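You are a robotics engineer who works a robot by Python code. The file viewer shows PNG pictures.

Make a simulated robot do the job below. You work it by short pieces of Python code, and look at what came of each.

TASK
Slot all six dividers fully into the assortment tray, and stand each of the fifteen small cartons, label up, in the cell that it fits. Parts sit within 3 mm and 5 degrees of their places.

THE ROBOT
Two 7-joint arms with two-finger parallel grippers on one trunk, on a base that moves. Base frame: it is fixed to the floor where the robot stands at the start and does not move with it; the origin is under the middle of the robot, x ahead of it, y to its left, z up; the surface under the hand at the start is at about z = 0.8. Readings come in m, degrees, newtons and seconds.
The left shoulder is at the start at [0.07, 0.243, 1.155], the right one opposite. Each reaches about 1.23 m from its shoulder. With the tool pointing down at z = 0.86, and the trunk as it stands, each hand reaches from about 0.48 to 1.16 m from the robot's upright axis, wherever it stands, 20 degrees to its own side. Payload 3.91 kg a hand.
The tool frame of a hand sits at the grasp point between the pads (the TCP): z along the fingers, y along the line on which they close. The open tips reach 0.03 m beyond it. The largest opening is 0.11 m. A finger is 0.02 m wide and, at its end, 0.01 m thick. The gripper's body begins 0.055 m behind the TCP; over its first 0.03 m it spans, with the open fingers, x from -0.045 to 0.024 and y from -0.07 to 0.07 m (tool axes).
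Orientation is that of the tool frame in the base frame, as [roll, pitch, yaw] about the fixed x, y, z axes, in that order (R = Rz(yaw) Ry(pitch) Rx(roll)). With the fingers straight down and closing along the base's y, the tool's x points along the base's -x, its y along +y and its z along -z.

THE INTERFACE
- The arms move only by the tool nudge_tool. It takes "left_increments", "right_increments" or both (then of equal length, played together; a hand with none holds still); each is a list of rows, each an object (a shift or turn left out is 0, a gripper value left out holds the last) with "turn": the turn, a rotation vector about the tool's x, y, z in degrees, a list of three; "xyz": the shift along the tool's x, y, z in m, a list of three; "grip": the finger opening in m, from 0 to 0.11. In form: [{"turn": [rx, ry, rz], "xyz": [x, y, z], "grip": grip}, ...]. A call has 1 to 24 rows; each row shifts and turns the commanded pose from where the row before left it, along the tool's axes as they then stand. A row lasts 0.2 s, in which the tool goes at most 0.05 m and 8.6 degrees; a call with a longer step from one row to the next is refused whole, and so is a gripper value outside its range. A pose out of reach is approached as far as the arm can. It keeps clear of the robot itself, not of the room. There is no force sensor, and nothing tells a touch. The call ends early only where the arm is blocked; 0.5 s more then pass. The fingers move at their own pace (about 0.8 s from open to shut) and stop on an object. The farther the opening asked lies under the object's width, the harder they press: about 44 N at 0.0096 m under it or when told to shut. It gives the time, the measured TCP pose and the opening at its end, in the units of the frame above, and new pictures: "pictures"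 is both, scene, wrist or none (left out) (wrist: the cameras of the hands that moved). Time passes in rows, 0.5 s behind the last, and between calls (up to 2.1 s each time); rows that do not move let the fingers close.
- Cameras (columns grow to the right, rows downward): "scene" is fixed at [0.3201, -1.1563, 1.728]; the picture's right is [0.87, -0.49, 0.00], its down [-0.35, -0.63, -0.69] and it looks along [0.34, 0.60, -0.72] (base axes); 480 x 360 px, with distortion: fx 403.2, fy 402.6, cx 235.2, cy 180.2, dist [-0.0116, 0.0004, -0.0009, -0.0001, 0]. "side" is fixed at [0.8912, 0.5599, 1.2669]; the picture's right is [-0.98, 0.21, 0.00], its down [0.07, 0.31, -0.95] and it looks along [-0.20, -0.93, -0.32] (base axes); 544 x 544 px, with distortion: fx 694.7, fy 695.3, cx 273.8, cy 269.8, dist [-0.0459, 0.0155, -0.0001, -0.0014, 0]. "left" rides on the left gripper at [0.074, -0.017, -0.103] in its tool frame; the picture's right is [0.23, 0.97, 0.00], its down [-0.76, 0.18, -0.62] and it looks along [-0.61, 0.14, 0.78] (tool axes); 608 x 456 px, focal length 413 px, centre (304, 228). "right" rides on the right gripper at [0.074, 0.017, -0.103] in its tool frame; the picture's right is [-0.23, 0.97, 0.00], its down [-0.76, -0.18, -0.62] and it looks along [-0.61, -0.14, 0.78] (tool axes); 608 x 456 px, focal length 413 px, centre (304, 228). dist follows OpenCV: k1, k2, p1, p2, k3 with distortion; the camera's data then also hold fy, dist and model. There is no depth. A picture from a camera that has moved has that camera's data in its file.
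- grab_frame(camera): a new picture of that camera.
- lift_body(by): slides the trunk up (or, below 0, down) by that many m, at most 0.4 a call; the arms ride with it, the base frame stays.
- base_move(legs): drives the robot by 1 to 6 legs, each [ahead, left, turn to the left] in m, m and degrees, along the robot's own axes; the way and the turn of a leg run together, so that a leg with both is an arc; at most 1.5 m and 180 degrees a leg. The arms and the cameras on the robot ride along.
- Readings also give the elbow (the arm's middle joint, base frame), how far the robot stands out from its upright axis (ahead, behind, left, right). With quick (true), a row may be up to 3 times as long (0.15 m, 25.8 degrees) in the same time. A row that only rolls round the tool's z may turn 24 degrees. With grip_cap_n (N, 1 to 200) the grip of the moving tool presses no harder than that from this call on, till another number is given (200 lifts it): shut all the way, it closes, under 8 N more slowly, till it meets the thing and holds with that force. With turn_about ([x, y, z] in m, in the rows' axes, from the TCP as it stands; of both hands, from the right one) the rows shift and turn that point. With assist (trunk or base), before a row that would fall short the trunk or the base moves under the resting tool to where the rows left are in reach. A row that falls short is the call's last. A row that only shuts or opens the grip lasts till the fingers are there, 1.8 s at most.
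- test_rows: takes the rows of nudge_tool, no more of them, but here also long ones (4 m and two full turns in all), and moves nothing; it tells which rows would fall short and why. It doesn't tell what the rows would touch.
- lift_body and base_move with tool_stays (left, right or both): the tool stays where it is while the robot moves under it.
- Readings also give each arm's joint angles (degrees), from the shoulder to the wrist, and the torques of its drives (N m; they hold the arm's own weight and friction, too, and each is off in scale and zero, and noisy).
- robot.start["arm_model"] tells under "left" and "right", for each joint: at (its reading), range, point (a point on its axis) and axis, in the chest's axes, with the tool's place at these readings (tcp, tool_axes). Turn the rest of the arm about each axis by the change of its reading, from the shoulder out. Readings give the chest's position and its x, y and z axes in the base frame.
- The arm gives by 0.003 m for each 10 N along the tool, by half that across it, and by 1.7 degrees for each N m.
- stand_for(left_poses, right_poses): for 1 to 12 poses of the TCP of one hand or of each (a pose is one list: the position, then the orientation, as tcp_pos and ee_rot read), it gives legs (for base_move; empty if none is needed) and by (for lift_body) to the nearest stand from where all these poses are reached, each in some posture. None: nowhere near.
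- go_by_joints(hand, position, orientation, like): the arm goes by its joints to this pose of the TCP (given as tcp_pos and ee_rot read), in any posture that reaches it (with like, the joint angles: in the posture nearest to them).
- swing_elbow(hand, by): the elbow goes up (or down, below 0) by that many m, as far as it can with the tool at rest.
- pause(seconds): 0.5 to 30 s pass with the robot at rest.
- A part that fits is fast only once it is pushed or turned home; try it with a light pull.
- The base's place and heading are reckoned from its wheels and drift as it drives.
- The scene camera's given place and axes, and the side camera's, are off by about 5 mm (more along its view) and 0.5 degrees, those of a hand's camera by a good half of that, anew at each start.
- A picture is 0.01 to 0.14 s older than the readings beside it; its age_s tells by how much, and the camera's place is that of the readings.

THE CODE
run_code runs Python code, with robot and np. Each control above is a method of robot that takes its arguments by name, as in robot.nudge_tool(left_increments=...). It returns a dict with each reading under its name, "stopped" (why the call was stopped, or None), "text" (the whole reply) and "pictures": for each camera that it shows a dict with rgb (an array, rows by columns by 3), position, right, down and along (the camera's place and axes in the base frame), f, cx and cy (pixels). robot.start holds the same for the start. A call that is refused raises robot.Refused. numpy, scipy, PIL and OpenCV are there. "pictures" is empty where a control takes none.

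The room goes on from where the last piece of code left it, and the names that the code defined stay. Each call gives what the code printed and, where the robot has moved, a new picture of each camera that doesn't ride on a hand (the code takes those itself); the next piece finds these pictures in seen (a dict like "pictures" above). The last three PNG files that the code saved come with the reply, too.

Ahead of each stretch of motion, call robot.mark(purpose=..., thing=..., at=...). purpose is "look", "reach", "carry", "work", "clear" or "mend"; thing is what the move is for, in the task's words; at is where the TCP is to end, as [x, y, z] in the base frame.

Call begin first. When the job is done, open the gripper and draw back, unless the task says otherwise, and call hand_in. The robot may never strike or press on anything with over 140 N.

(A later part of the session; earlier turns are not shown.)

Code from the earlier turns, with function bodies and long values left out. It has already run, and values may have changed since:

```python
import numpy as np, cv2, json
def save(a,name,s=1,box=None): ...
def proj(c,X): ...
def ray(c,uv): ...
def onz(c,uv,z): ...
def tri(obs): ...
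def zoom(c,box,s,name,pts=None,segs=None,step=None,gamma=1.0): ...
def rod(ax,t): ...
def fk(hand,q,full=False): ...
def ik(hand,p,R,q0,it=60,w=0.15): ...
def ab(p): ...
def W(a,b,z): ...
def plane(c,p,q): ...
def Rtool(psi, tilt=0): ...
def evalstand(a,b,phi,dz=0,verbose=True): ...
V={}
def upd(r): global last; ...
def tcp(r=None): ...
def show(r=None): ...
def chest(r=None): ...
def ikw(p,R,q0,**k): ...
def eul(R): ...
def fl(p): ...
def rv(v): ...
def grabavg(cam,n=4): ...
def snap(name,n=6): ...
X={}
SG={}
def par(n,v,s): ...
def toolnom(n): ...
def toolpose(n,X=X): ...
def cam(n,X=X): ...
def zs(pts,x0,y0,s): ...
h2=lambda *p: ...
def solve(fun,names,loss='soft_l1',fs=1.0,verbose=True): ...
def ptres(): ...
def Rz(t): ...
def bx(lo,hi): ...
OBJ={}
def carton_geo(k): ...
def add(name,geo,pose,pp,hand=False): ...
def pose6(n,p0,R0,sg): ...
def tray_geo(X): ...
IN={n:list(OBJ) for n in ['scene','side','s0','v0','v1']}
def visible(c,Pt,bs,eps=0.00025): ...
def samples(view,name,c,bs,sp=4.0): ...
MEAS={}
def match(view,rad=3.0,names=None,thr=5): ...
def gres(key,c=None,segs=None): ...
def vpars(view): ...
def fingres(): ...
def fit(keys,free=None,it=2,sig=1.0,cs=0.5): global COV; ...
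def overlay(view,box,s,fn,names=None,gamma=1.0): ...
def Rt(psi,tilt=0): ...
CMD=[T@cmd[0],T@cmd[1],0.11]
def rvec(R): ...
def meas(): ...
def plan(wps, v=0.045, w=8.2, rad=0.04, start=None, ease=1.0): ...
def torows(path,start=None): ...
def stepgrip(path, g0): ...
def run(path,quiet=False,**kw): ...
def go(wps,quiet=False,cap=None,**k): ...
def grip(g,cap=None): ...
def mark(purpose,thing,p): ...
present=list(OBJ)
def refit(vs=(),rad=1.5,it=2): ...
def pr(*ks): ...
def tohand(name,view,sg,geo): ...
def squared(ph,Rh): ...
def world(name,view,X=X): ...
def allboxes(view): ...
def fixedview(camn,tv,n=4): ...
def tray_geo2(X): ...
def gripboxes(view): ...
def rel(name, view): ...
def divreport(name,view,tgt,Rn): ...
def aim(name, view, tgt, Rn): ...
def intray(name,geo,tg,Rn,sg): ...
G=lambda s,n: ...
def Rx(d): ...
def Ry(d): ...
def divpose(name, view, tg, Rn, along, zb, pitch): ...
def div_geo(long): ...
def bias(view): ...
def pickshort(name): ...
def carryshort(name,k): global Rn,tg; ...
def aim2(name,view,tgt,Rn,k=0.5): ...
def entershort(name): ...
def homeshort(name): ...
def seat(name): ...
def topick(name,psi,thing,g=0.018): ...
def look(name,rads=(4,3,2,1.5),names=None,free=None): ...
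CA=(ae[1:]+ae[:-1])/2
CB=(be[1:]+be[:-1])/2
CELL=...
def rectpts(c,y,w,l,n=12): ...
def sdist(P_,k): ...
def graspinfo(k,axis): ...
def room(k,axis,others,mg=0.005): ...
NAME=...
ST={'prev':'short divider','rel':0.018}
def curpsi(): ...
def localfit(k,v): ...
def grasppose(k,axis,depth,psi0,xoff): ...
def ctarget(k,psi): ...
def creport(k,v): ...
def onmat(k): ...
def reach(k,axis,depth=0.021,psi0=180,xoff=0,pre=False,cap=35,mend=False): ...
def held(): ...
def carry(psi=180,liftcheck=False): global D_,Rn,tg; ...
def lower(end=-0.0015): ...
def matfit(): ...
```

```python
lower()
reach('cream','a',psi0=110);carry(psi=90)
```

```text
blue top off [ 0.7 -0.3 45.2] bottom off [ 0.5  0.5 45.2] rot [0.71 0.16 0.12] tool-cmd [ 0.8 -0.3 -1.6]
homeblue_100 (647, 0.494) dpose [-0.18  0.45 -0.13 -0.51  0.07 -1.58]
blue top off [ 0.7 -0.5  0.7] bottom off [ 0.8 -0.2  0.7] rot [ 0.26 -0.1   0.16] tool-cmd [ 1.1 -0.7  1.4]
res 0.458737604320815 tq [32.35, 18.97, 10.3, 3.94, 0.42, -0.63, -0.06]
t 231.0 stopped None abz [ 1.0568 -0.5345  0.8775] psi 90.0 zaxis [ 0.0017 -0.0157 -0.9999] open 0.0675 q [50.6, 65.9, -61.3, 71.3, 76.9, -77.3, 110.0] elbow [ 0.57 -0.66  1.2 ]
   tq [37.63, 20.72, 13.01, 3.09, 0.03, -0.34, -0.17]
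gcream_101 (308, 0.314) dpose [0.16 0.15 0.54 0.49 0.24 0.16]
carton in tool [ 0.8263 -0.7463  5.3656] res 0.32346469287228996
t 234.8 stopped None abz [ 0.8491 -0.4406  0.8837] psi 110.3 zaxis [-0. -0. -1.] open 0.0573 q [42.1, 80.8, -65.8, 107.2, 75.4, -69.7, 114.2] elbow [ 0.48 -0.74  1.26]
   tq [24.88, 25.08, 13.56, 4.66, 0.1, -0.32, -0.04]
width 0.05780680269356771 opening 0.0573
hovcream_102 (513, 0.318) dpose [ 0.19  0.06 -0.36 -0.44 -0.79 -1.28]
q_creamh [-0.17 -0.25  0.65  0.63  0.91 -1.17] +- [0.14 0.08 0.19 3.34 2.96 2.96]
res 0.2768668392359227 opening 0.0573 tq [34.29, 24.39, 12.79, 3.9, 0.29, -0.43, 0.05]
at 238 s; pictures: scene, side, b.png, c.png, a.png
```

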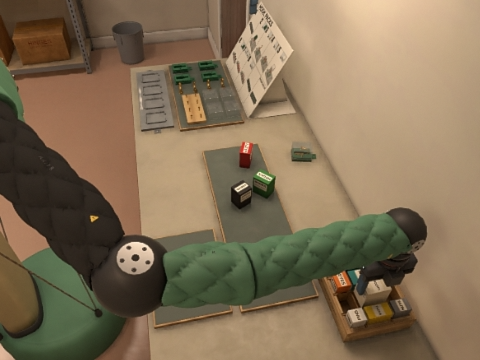

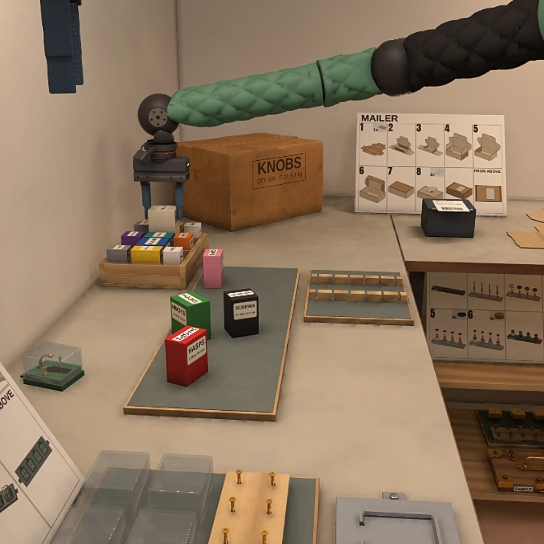

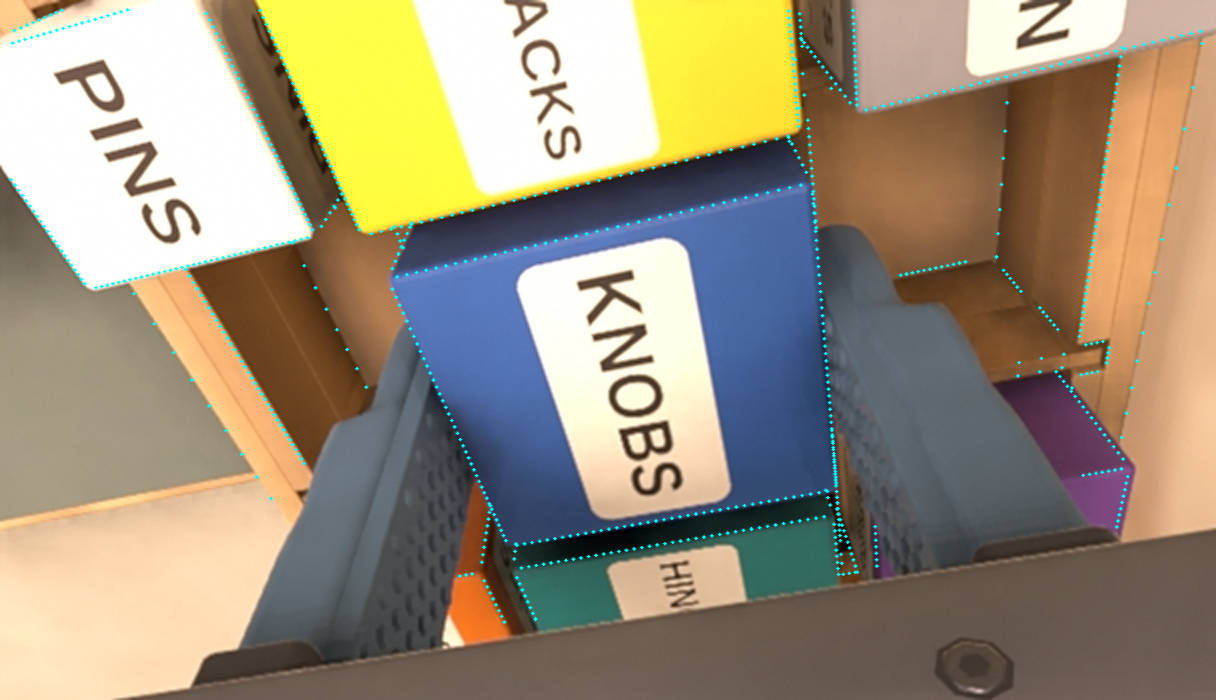

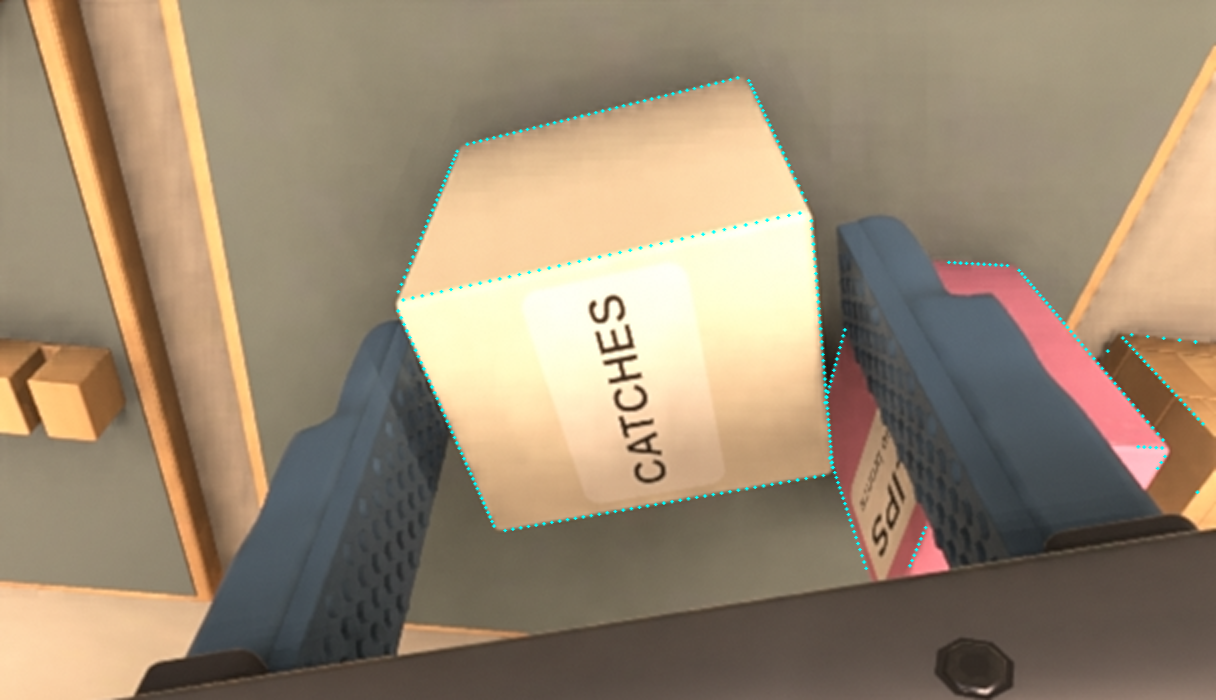

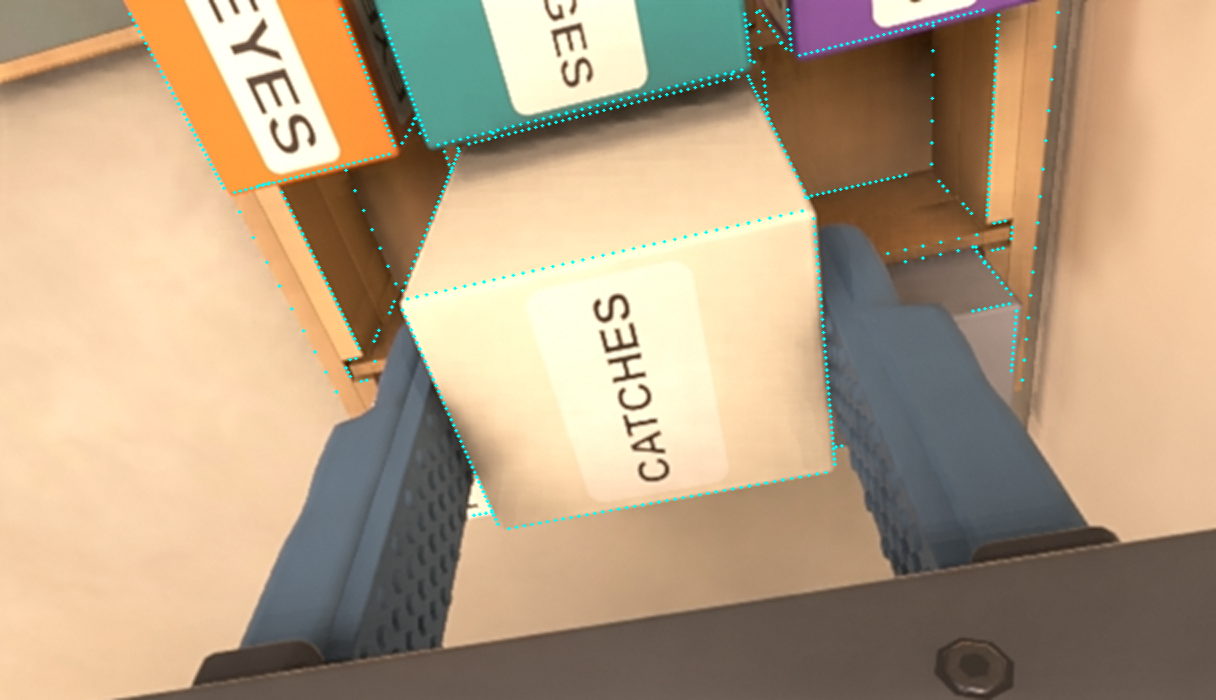

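```python
lower()
tk=[n for n in present if n.endswith('t') and n[:-1] in CELL]
vs=[v for v in IN if 'p' in V[v] and any(n in IN[v] for n in tk) and any((v,n) in MEAS for n in tk)]
for v in vs[-8:]: match(v,2.5)
print(fit([q for q in MEAS if q[0] in vs],free=['q_'+n for n in tk]+['v_'+v for v in vs],it=2))
for n in tk:
    p,R=rel(n,vs[-1]);i,j=CELL[n[:-1]];print(n,np.round((p-[CA[i],CB[j],0])*1000,1),np.round(np.degrees(X['q_'+n][3:]),1))
reach('black','b',depth=0.0105,psi0=120,xoff=0.004);carry()
```

```text
cream top off [ 0.8 -0.3 46. ] bottom off [ 0.9 -0.5 46. ] rot [-0.12 -0.1   0.18] tool-cmd [ 1.  -0.2 -0.2]
homecream_103 (541, 0.383) dpose [ 0.09  0.11 -0.22 -1.05 -1.57 -1.27]
cream top off [-0.7 -0.3  0.2] bottom off [-0.7 -0.3  0.2] rot [-0.01 -0.04  0.12] tool-cmd [-0.3 -0.4  1.6]
res 0.3368578180670003 tq [32.78, 23.42, 10.0, 3.1, 0.03, -0.32, 0.04]
(14295, 0.268)
white1t [ 0.1 -0.2 25.4] [-0.3 -0.2  0.4]
white2t [-0.2  0.2 25.4] [0.  0.1 0.3]
yel1t [-0.3 -0.6 26.1] [-0.  -0.1  0.2]
gray1t [-0.  -0.2 26. ] [ 0.  -0.1  0.4]
bluet [ 0.7 -0.5 25.1] [0. 0. 0.]
purplet [ 0.3 -0.5 25.9] [-0.1  0.   0.3]
yel2t [-0.   0.2 25.2] [ 0.3 -0.   0.3]
oranget [ 0.6 -0.2 25.4] [ 0.  -0.1  0.4]
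creamt [-0.7 -0.3 24.9] [0. 0. 0.]
tealt [-0.2 -0.5 25.6] [-0.3 -0.   0.1]
gray2t [-0.3  1.3 25.4] [-0.   0.1  0.3]
t 241.2 stopped None abz [ 1.0556 -0.6336  0.8808] psi 90.0 zaxis [-0.0017 -0.     -1.    ] open 0.0673 q [49.7, 68.2, -60.2, 63.3, 80.9, -75.9, 99.5] elbow [ 0.56 -0.68  1.2 ]
   tq [34.97, 24.23, 11.38, 2.42, 0.13, -0.41, -0.07]
gblack_104 (328, 0.279) dpose [-0.22 -0.11  0.02 -0.45 -1.02  0.59]
carton in tool [-3.6142 -1.0192 15.945 ] res 0.21805547273127546
t 245.5 stopped None abz [ 0.8363 -0.2392  0.8938] psi 117.0 zaxis [-0.0008 -0.0023 -1.    ] open 0.0451 q [47.4, 65.4, -66.4, 113.0, 67.8, -81.9, 125.6] elbow [ 0.57 -0.66  1.17]
   tq [31.94, 16.58, 13.03, 7.3, 0.24, -0.37, -0.1]
width 0.045249084423391935 opening 0.0451
hovblack_105 (567, 0.407) dpose [-0.25  0.24 -0.36  0.2  -0.86 -1.86]
q_blackh [ 0.38 -0.13  0.03 -0.67 -9.45  0.2 ] +- [0.19 0.09 0.31 3.64 2.89 3.25]
res 0.34632304301060746 opening 0.0451 tq [39.74, 18.99, 11.6, 2.81, 0.24, -0.53, 0.05]
at 250 s; pictures: scene, side, b.png, c.png, a.png
```

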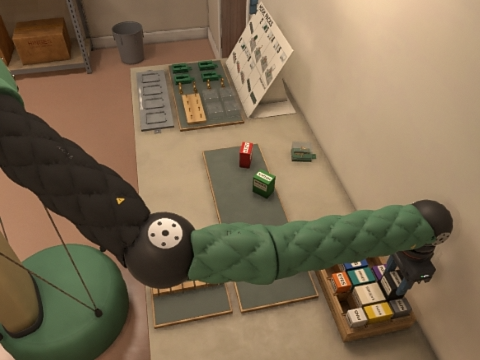

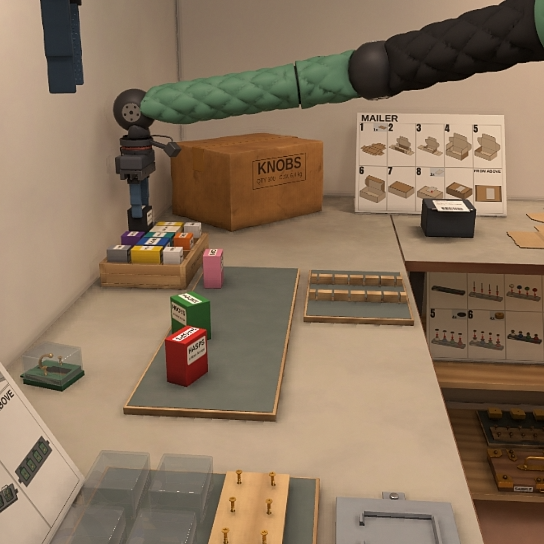

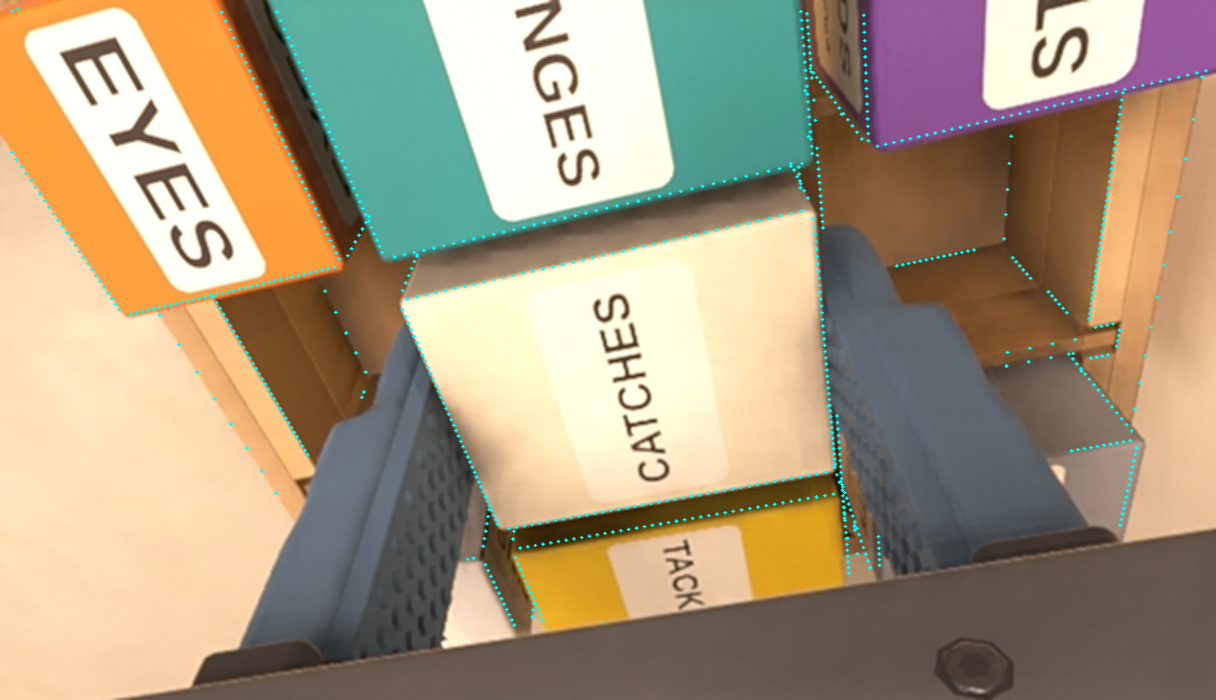

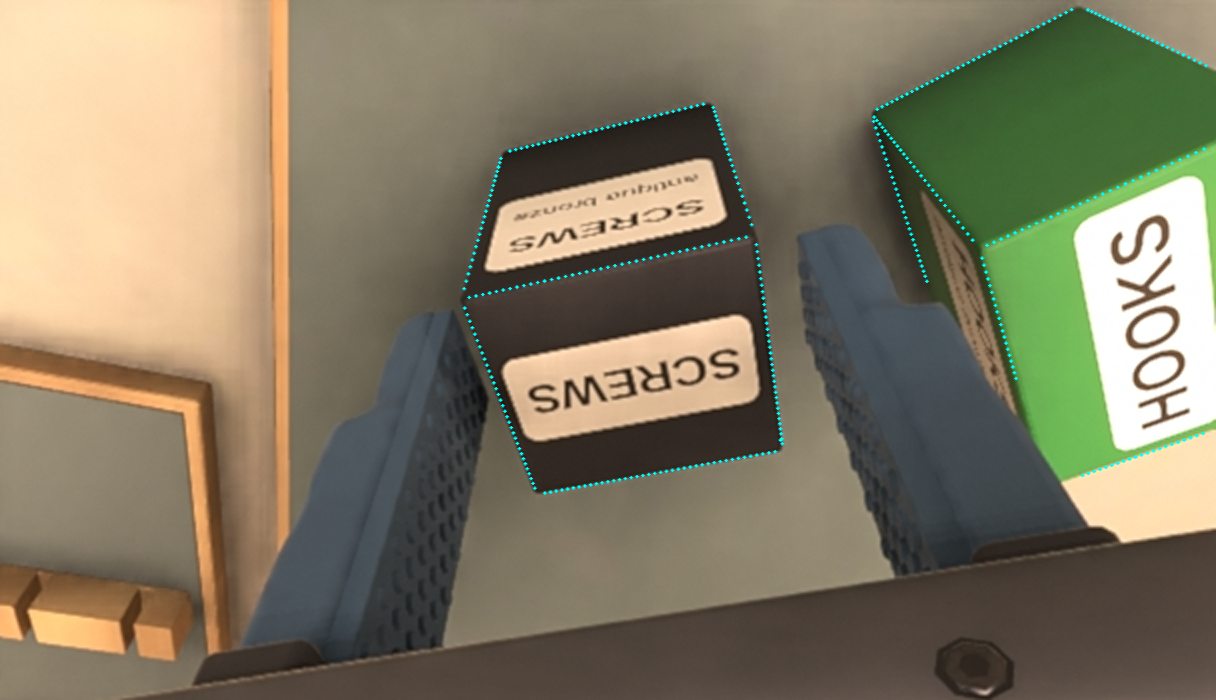

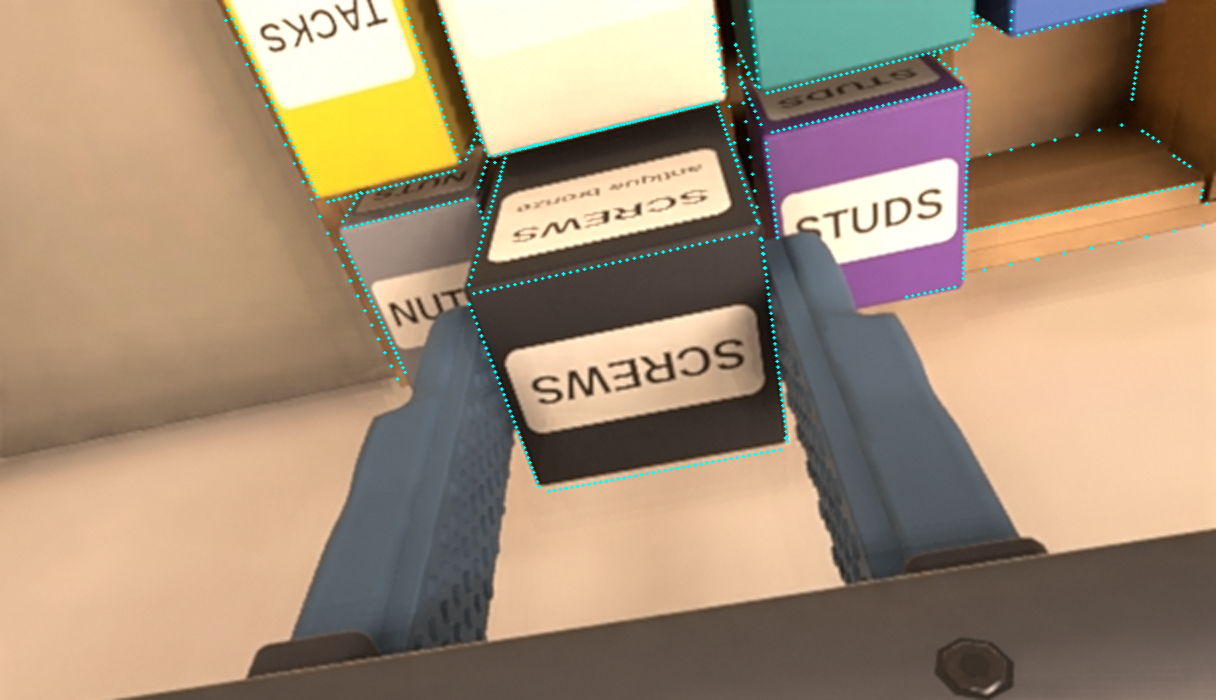

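```python
def refithand(k,v):
    h=k+'h';SG['q_'+h][:]=[.003,.0003,.002,.005,.03,.004];s=fixedview('side',v,6)
    for rad in(7,5,4,3,2,1.5):
        match(v,rad,[h])
        I=MEAS[v,h][0];sg_=OBJ[h]['geo'](X)[0];keep=~(sg_[I][:,:,2]<-0.03).all(1);MEAS[v,h]=tuple(a[keep] for a in MEAS[v,h])
        match(s,min(rad,2),[h]);r=fit([(v,h)]+[q for q in [(s,h)] if q in MEAS],free=['q_'+h],cs=max(.5,rad/3))
    print(r);pr('q_'+h);creport(k,v);return s
s=refithand('black',ST['hv'])
overlay(ST['hv'],(200,20,420,270),4,'a.png',names=['blackh'],gamma=0.6);overlay(s,(105,185,175,255),12,'b.png',names=['blackh'],gamma=0.7)
```

```text
(166, 0.221)
q_blackh [ 1.58 -0.06 -0.07  0.15  6.76  0.89] +- [0.17 0.08 0.27 3.67 5.6  3.2 ]
black top off [-2.7 -0.3 45.5] bottom off [-3.3 -0.7 45.5] rot [-0.39  0.51 -0.11] tool-cmd [-1.1 -0.1 -1.4]
at 250 s; pictures: a.png, b.png
```

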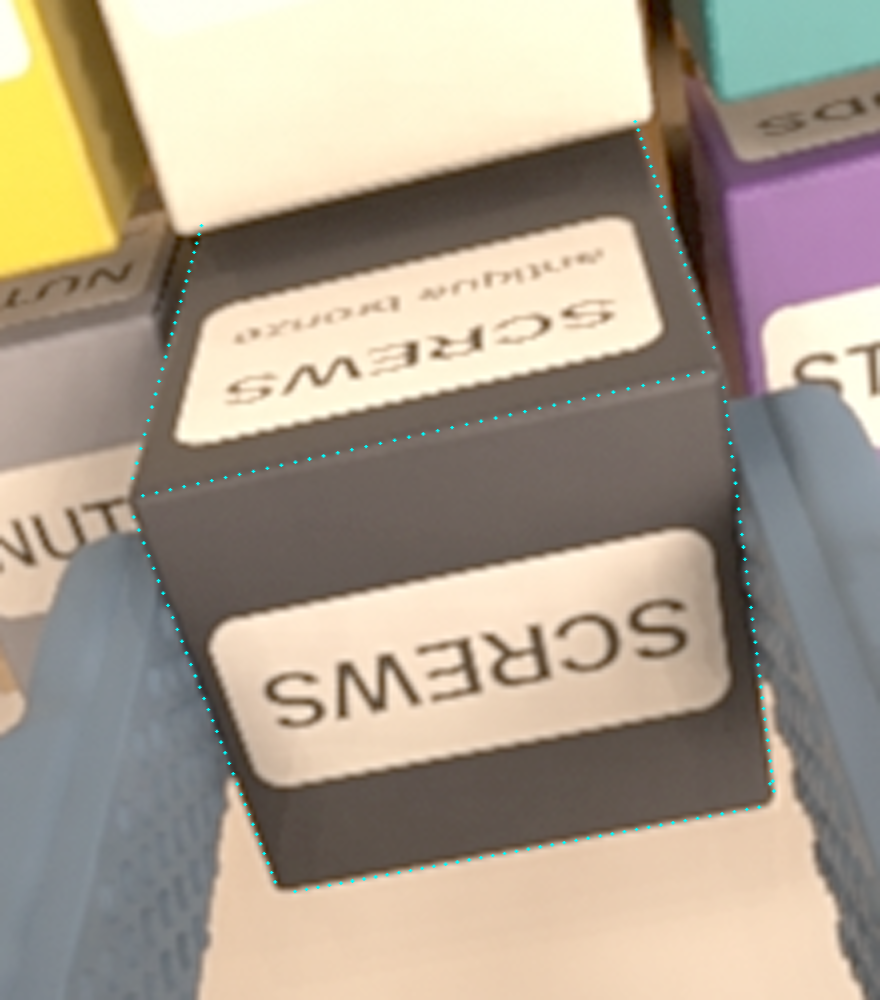

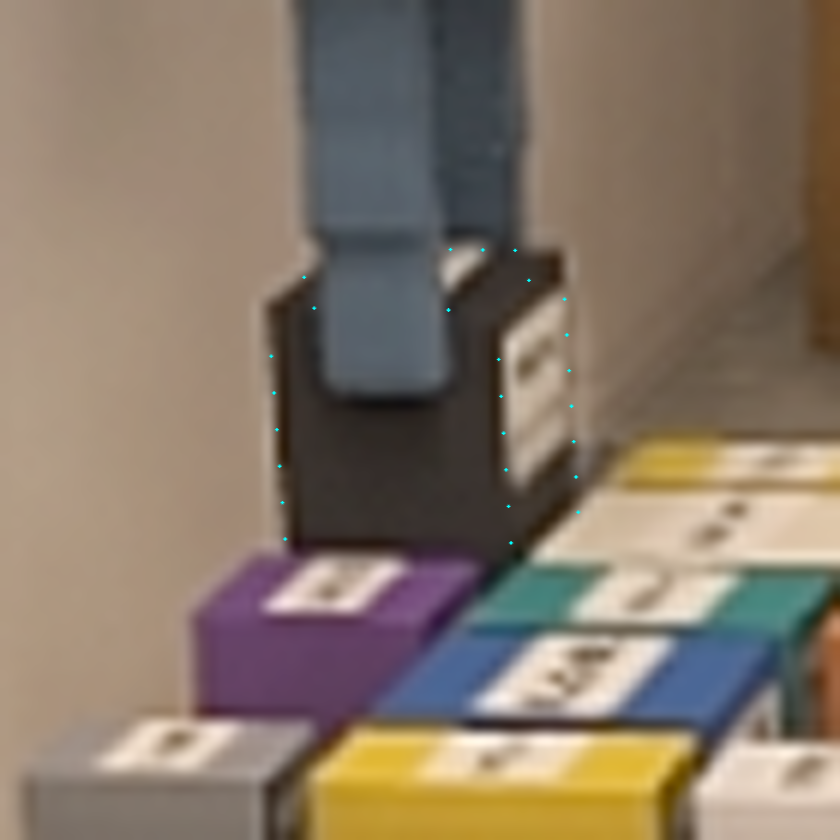

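```python
def lowerdrop():
    k=ST['k'];dep=0.028-OBJ[k+'h']['pose'](X)[0][2];end=dep+0.003;print('end',end)
    lower(end=end);ST['rel']=ST['w']+0.008
lowerdrop()
```

```text
end 0.015129686899179432
black top off [-2.7 -0.3 45.5] bottom off [-3.3 -0.7 45.5] rot [-0.39  0.51 -0.11] tool-cmd [-1.1 -0.1 -1.4]
homeblack_107 (520, 0.34) dpose [-0.68  0.07  0.67 -0.26 -0.57  0.09]
black top off [-0.1 -0.3 14.7] bottom off [-0.1 -0.2 14.7] rot [ 0.09 -0.06 -0.05] tool-cmd [-0.7 -0.4 -1.1]
res 0.20976638048918864 tq [40.46, 19.74, 10.37, 3.13, 0.42, -0.57, -0.16]
at 252 s; pictures: scene, side, b.png
```

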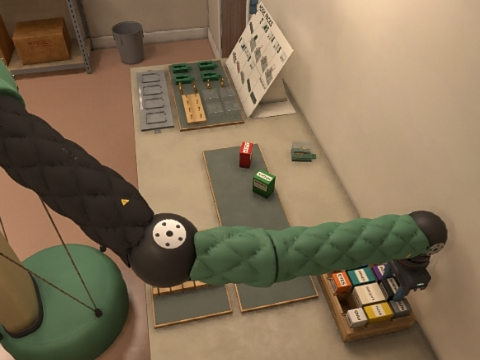

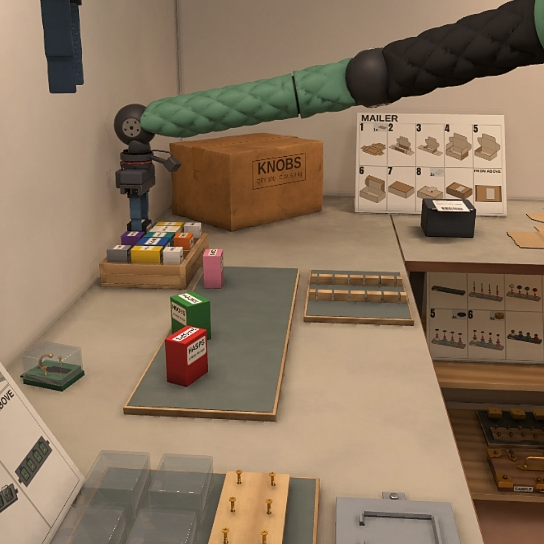

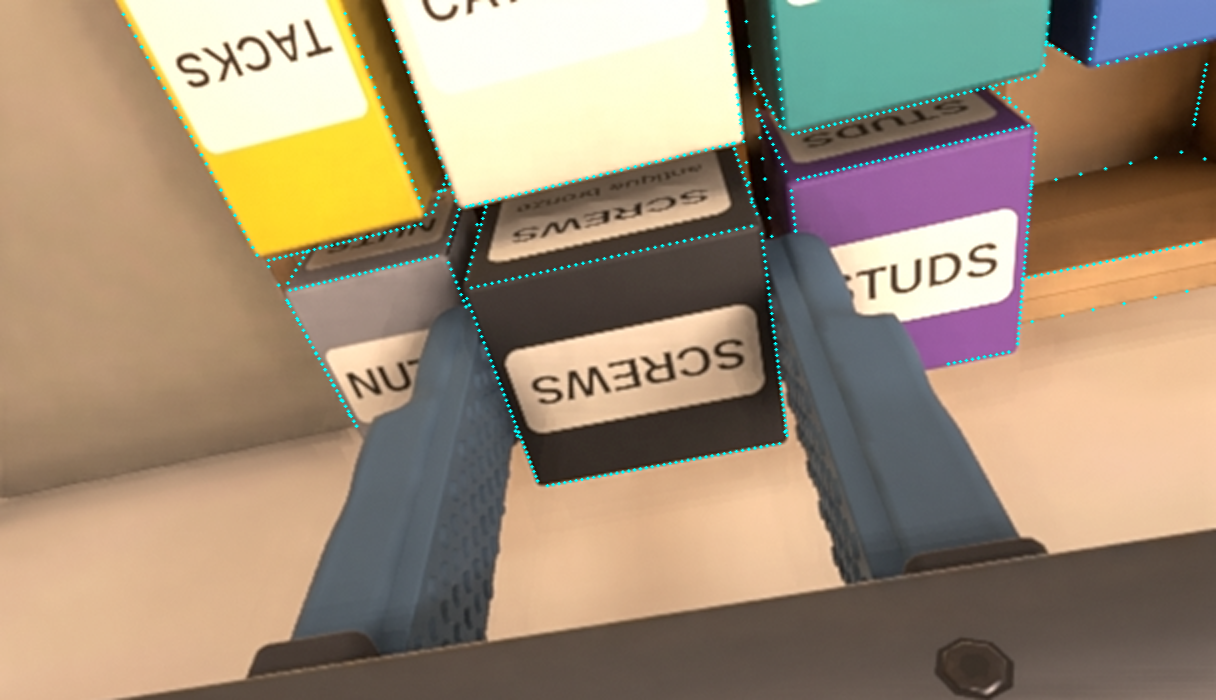

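```python
def release():
    k=ST['k'];p0=CMD[0];mark('clear',NAME[k],[p0[0],p0[1],0.955]);grip(ST['rel'])
    n=k+'t';SG['q_'+n][:]=[.0015,.0015,.003,.01,.01,.03];v='rel'+k;look(v,names=[x for x in present if x!=n])
    for rad in(8,6,4,3,2,1.5):
        match(v,rad,[n]);r=fit([(v,n)],free=['q_'+n],cs=max(.5,rad/3))
    p,R=rel(n,v);i,j=CELL[k];print(k,r,'seated at',np.round((p-[CA[i],CB[j],0])*1000,1),np.round(np.degrees(X['q_'+n][3:]),1))
    overlay(v,(0,0,608,350),2,'b.png',gamma=0.8);assert abs(p[2]-0.0253)<0.002
    ST['released']=True
_grip=grip
def grip(g,cap=None):
    if ST.pop('released',False) and abs(g-CMD[2])<1e-9: return
    _grip(g,cap)
release()
reach('green','b',depth=0.0105,psi0=180,xoff=0.004);carry();s=refithand('green',ST['hv'])
overlay(ST['hv'],(0,0,608,350),2,'a.png',gamma=0.8)
```

```text
t 254.0 stopped None abz [ 1.1101 -0.6344  0.9058] psi 179.9 zaxis [ 0.014   0.0017 -0.9999] open 0.0528 q [56.6, 62.9, -61.3, 53.5, 79.1, -78.8, 4.9] elbow [ 0.61 -0.64  1.2 ]
   tq [39.37, 19.31, 10.05, 3.45, 0.15, -0.43, -0.03]
relblack (401, 0.416) dpose [-0.67  0.15  0.56  0.33 -0.39  0.48]
black (114, 0.27) seated at [ 0.5 -0.  25.6] [-0.1  0.2  0. ]
ggreen_109 (207, 0.286) dpose [-0.32 -0.81  0.86 -0.24  0.4   1.08]
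carton in tool [-5.3032  0.6991 16.3253] res 0.299539769188957
t 258.9 stopped None abz [ 0.9129 -0.2171  0.8958] psi 222.4 zaxis [ 0.0011 -0.0038 -1.    ] open 0.0532 q [52.5, 59.4, -68.2, 102.8, 69.0, -83.1, 15.7] elbow [ 0.61 -0.62  1.17]
   tq [37.05, 11.33, 12.73, 5.54, -0.05, -0.2, -0.04]
width 0.05364162045999901 opening 0.0532
hovgreen_110 (652, 0.368) dpose [ 0.35  0.33 -0.19  0.07 -0.19 -1.34]
q_greenh [-0.15 -0.09  0.16 -3.66  0.73  1.09] +- [0.17 0.08 0.23 3.45 4.34 3.25]
res 0.22350237105484652 opening 0.0532 tq [41.39, 18.4, 12.82, 3.6, 0.37, -0.54, -0.19]
(181, 0.226)
q_greenh [-0.15 -0.09  0.13 -3.89  2.44  0.63] +- [0.18 0.08 0.23 3.47 6.   3.23]
green top off [-0.5  0.1 45.6] bottom off [-0.3  0.3 45.6] rot [ 0.15 -0.18 -0.02] tool-cmd [-0.7  0.2 -1.1]
at 263 s; pictures: scene, side, b.png, c.png, a.png
```

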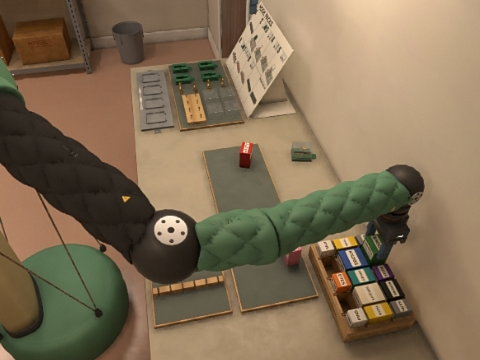

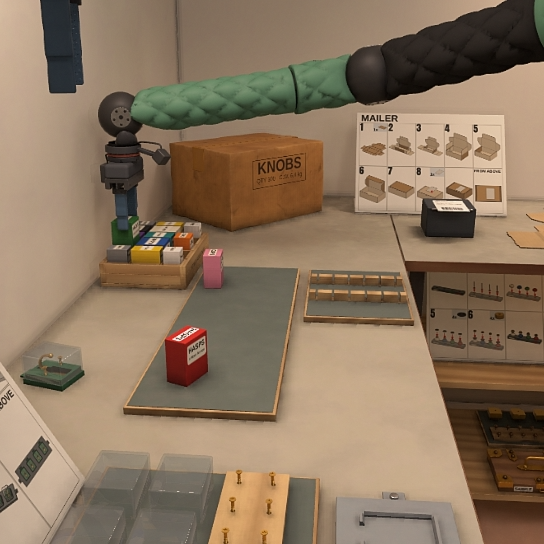

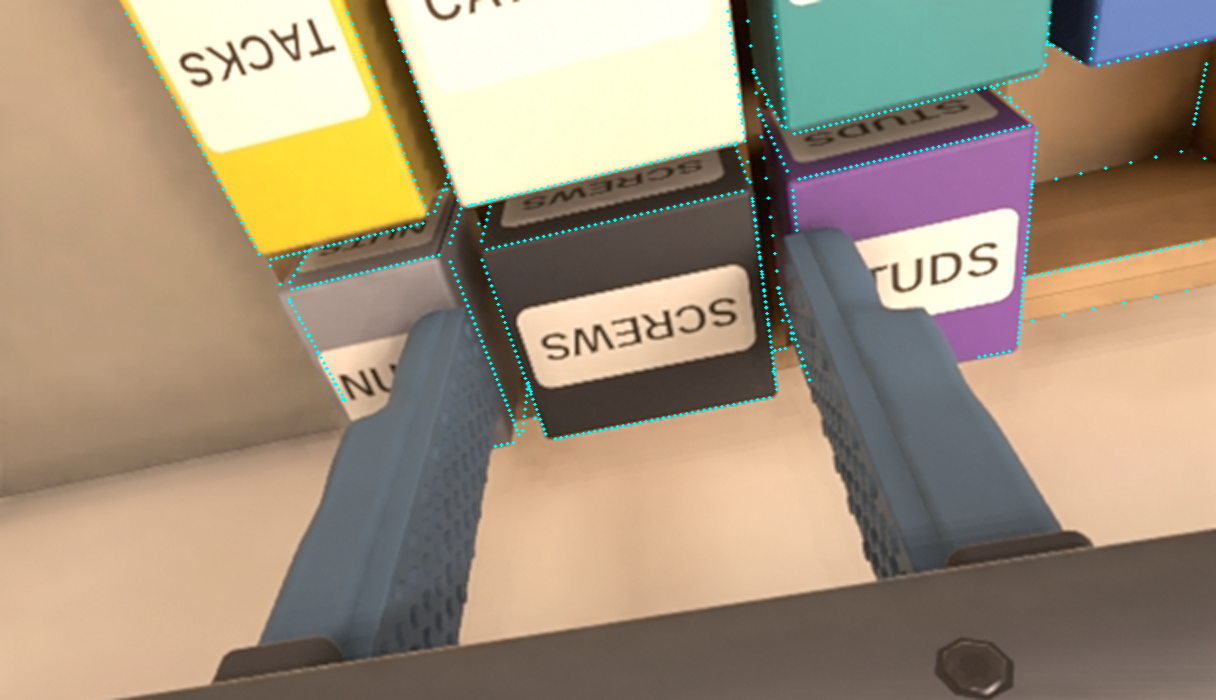

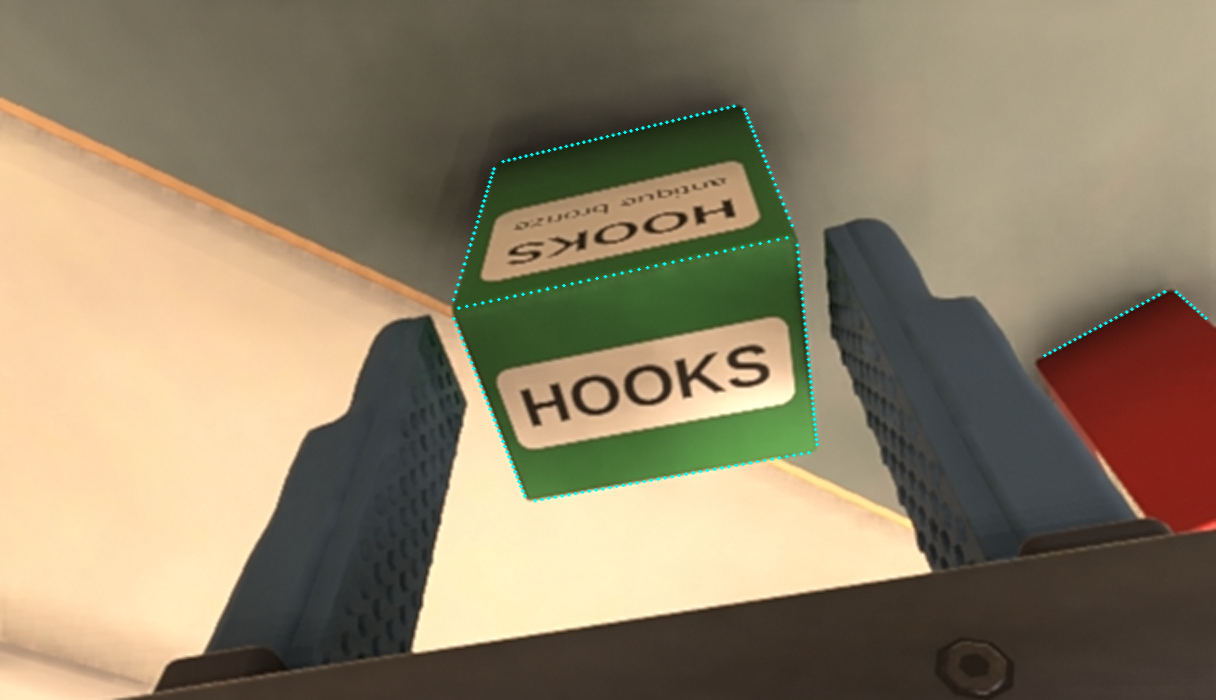

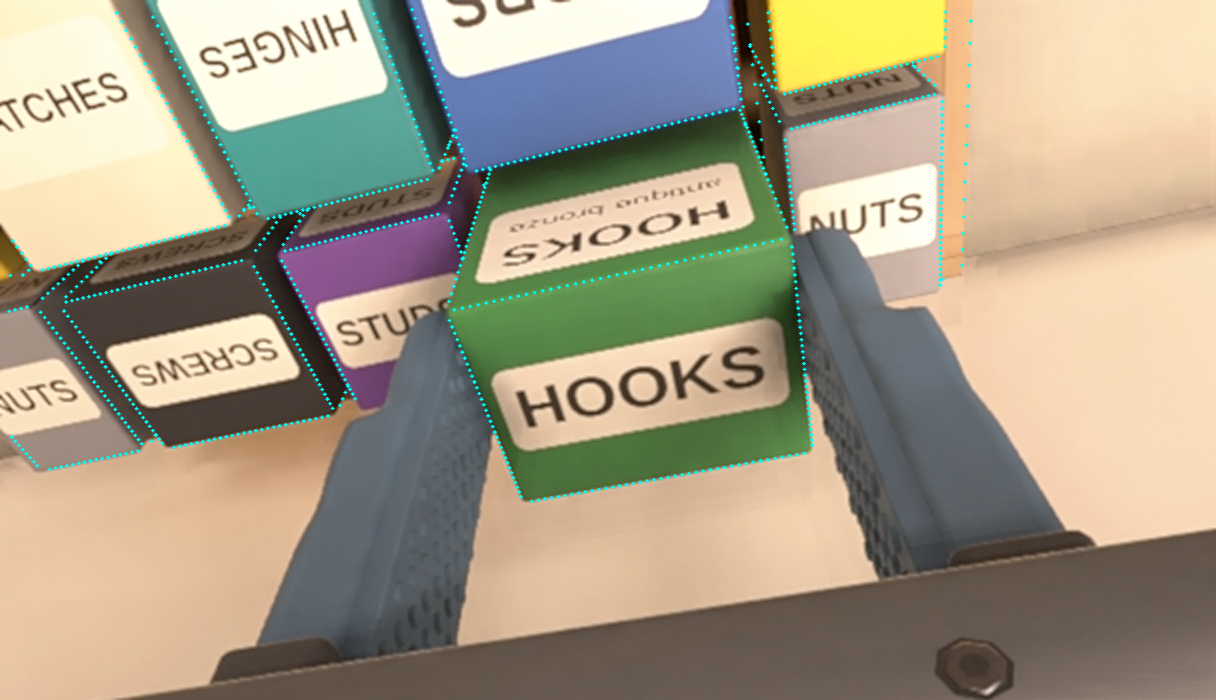

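```python
def lowerdrop():
    k=ST['k'];dep=0.028-OBJ[k+'h']['pose'](X)[0][2];end=dep+0.004;print('end',end)
    lower(end=end);ST['rel']=ST['w']+0.007
lowerdrop();release()
reach('red','b',depth=0.0105,psi0=180);carry();s=refithand('red',ST['hv'])
overlay(ST['hv'],(0,0,608,350),2,'a.png',gamma=0.8)
```

```text
end 0.015546816279953263
green top off [-0.5  0.1 45.6] bottom off [-0.3  0.3 45.6] rot [ 0.15 -0.18 -0.02] tool-cmd [-0.7  0.2 -1.1]
homegreen_112 (645, 0.391) dpose [-0.56  0.26 -0.89  0.4   0.19 -1.42]
green top off [-0.2 -1.1 14.5] bottom off [ 0.1 -1.  14.5] rot [ 0.16 -0.2  -0.02] tool-cmd [-0.6 -1.1 -1.7]
res 0.2457876604748228 tq [41.15, 18.63, 12.32, 4.26, 0.17, -0.56, -0.13]
t 264.9 stopped None abz [ 1.107  -0.535   0.9073] psi 180.0 zaxis [ 0.0017 -0.0052 -1.    ] open 0.0603 q [55.9, 61.3, -61.3, 62.6, 76.3, -80.6, 15.4] elbow [ 0.61 -0.63  1.19]
   tq [39.8, 18.64, 11.47, 4.42, 0.27, -0.23, -0.04]
relgreen (532, 0.435) dpose [-0.51  0.74 -0.83  0.34 -0.01 -1.43]
green (121, 0.187) seated at [-0.6 -0.9 26.6] [-0.1  0.3 -0.2]
gred_114 (185, 0.363) dpose [-0.76 -0.25  0.18  0.25  0.75 -0.02]
carton in tool [-0.3466  0.6476 14.7034] res 0.3628333269955958
t 269.5 stopped None abz [ 0.8907 -0.0749  0.8946] psi 157.2 zaxis [-0.0023 -0.0009 -1.    ] open 0.0531 q [53.4, 47.2, -67.8, 102.2, 64.8, -89.0, 90.2] elbow [ 0.66 -0.53  1.11]
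   tq [42.34, 6.3, 11.48, 5.99, 0.19, -0.2, 0.02]
width 0.05334306729997702 opening 0.0531
hovred_115 (1052, 0.325) dpose [-0.2  -0.46 -0.53  0.43  0.94 -0.15]
q_redh [ 0.54 -0.02  0.51 -0.96 -2.11  0.37] +- [0.16 0.08 0.24 2.9  2.66 3.12]
res 0.2016404596930799 opening 0.0531 tq [33.09, 22.59, 14.95, 2.76, 0.09, -0.55, -0.1]
(175, 0.267)
q_redh [ 0.58 -0.02  0.52 -0.86 -3.63  0.34] +- [0.17 0.08 0.25 2.9  5.44 3.31]
red top off [-0.9 -1.  45.3] bottom off [-0.9 -1.3 45.3] rot [-0.28 -0.03 -0.  ] tool-cmd [-0.3 -0.9 -1. ]
at 274 s; pictures: scene, side, b.png, c.png, a.png
```

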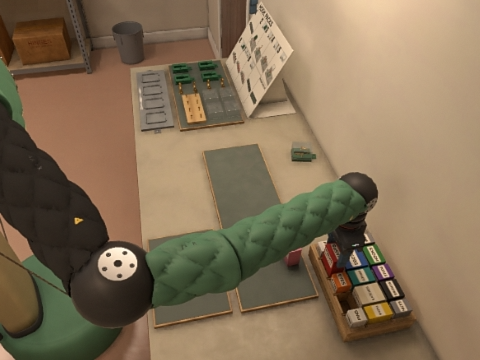

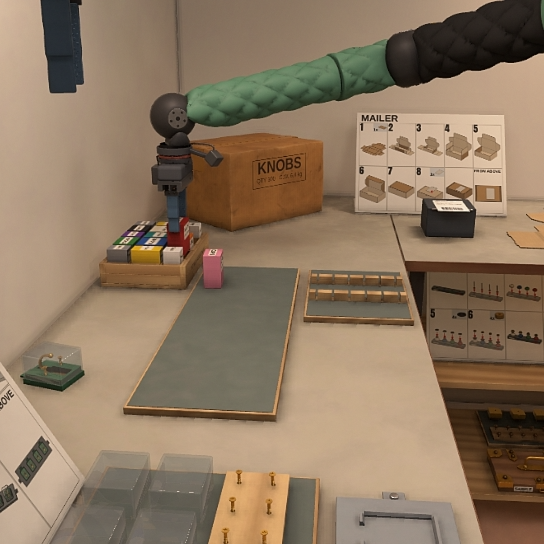

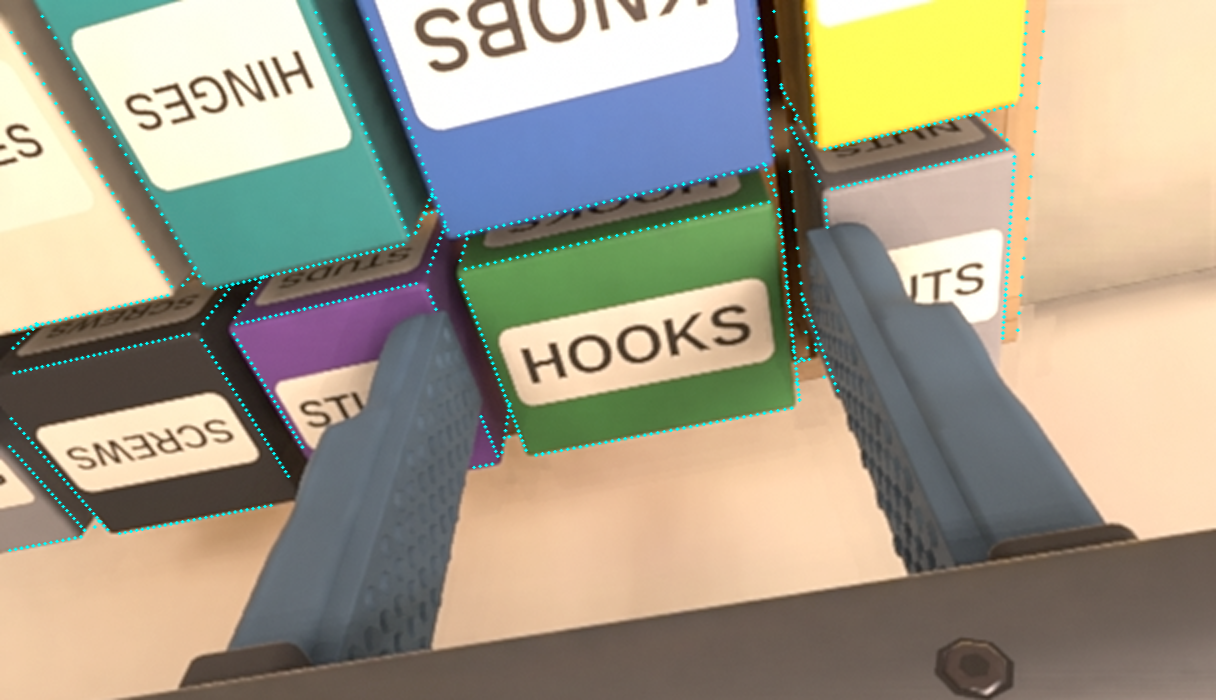

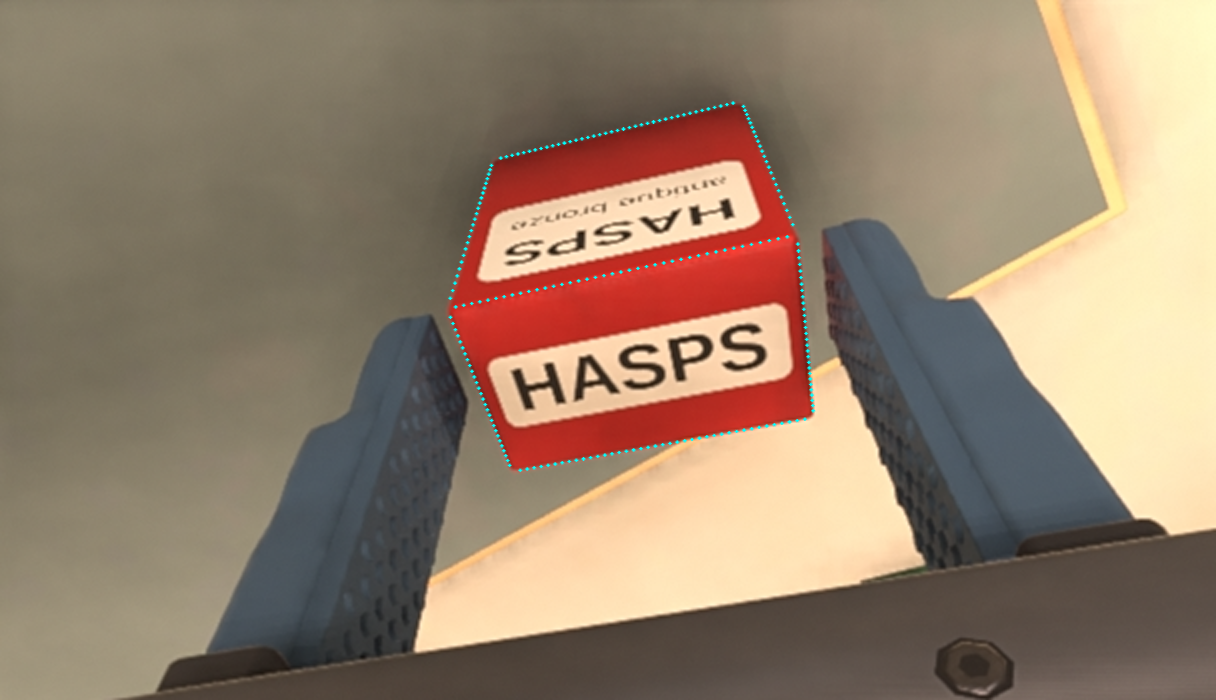

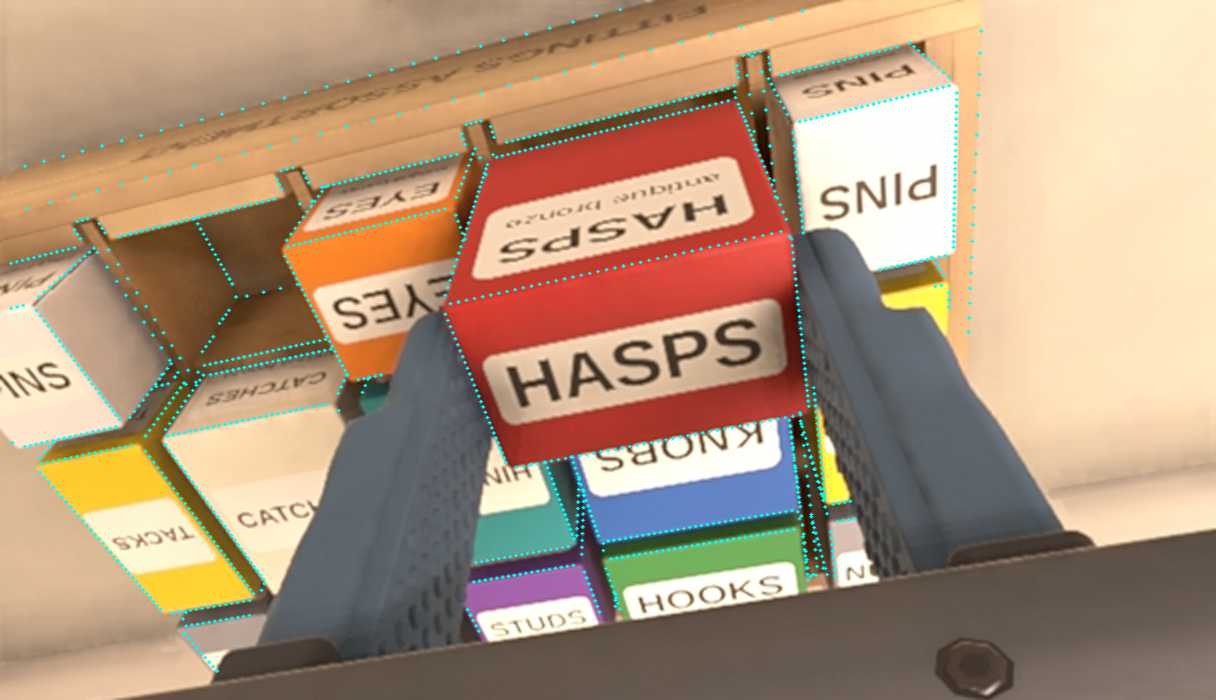

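```python
lowerdrop();release()
reach('pink','b',depth=0.0105,psi0=180);carry();s=refithand('pink',ST['hv'])
overlay(ST['hv'],(0,0,608,350),2,'a.png',gamma=0.8)
```

```text
end 0.016778955786049723
red top off [-0.9 -1.  45.3] bottom off [-0.9 -1.3 45.3] rot [-0.28 -0.03 -0.  ] tool-cmd [-0.3 -0.9 -1. ]
homered_117 (826, 0.355) dpose [-0.25 -0.   -0.    0.16  0.97 -0.18]
red top off [ 0.2 -0.6 15.3] bottom off [ 0.2 -0.4 15.3] rot [ 0.21 -0.   -0.02] tool-cmd [ 0.  -1.1 -1.9]
res 0.3486188352112631 tq [33.42, 25.09, 14.6, 3.79, 0.14, -0.4, -0.07]
t 276.2 stopped None abz [ 1.0054 -0.535   0.9073] psi 179.9 zaxis [-0.0017  0.0035 -1.    ] open 0.0602 q [48.0, 72.3, -60.9, 81.6, 79.7, -76.6, 24.4] elbow [ 0.53 -0.7   1.22]
   tq [33.59, 22.94, 13.82, 3.44, 0.27, -0.53, -0.23]
relred (735, 0.357) dpose [-0.26 -0.05  0.09  0.18  0.92 -0.06]
red (129, 0.23) seated at [-0.1  0.8 25.8] [-0.   0.1 -0.2]
gpink_119 (384, 0.271) dpose [-0.45  0.23 -0.08  0.92  0.65 -0.37]
carton in tool [-0.0746  1.2276 16.5273] res 0.2976638210234556
t 279.2 stopped None abz [ 0.9202 -0.4652  0.8953] psi 183.6 zaxis [ 0. -0. -1.] open 0.0452 q [43.5, 76.8, -61.2, 97.7, 77.4, -74.3, 33.5] elbow [ 0.5  -0.72  1.23]
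   tq [29.11, 23.4, 14.11, 3.15, 0.35, -0.44, -0.13]
width 0.04580610060327345 opening 0.0452
hovpink_120 (893, 0.361) dpose [ 0.24 -0.81 -0.26  0.17  0.39 -0.69]
q_pinkh [ 0.12 -0.02  0.06 -1.8  -1.36  0.15] +- [0.17 0.09 0.28 3.03 2.52 3.17]
res 0.26791440519366816 opening 0.045 tq [30.43, 26.99, 13.5, 0.96, 0.25, -0.47, -0.1]
(164, 0.15)
q_pinkh [ 0.18 -0.02 -0.05 -1.29 -8.84  0.6 ] +- [0.17 0.08 0.29 2.91 5.04 3.26]
pink top off [-0.1 -0.8 46.2] bottom off [ 0.3 -0.7 46.2] rot [ 0.05 -0.32 -0.04] tool-cmd [ 0.1 -0.8 -0.7]
at 282 s; pictures: scene, side, b.png, c.png, a.png
```

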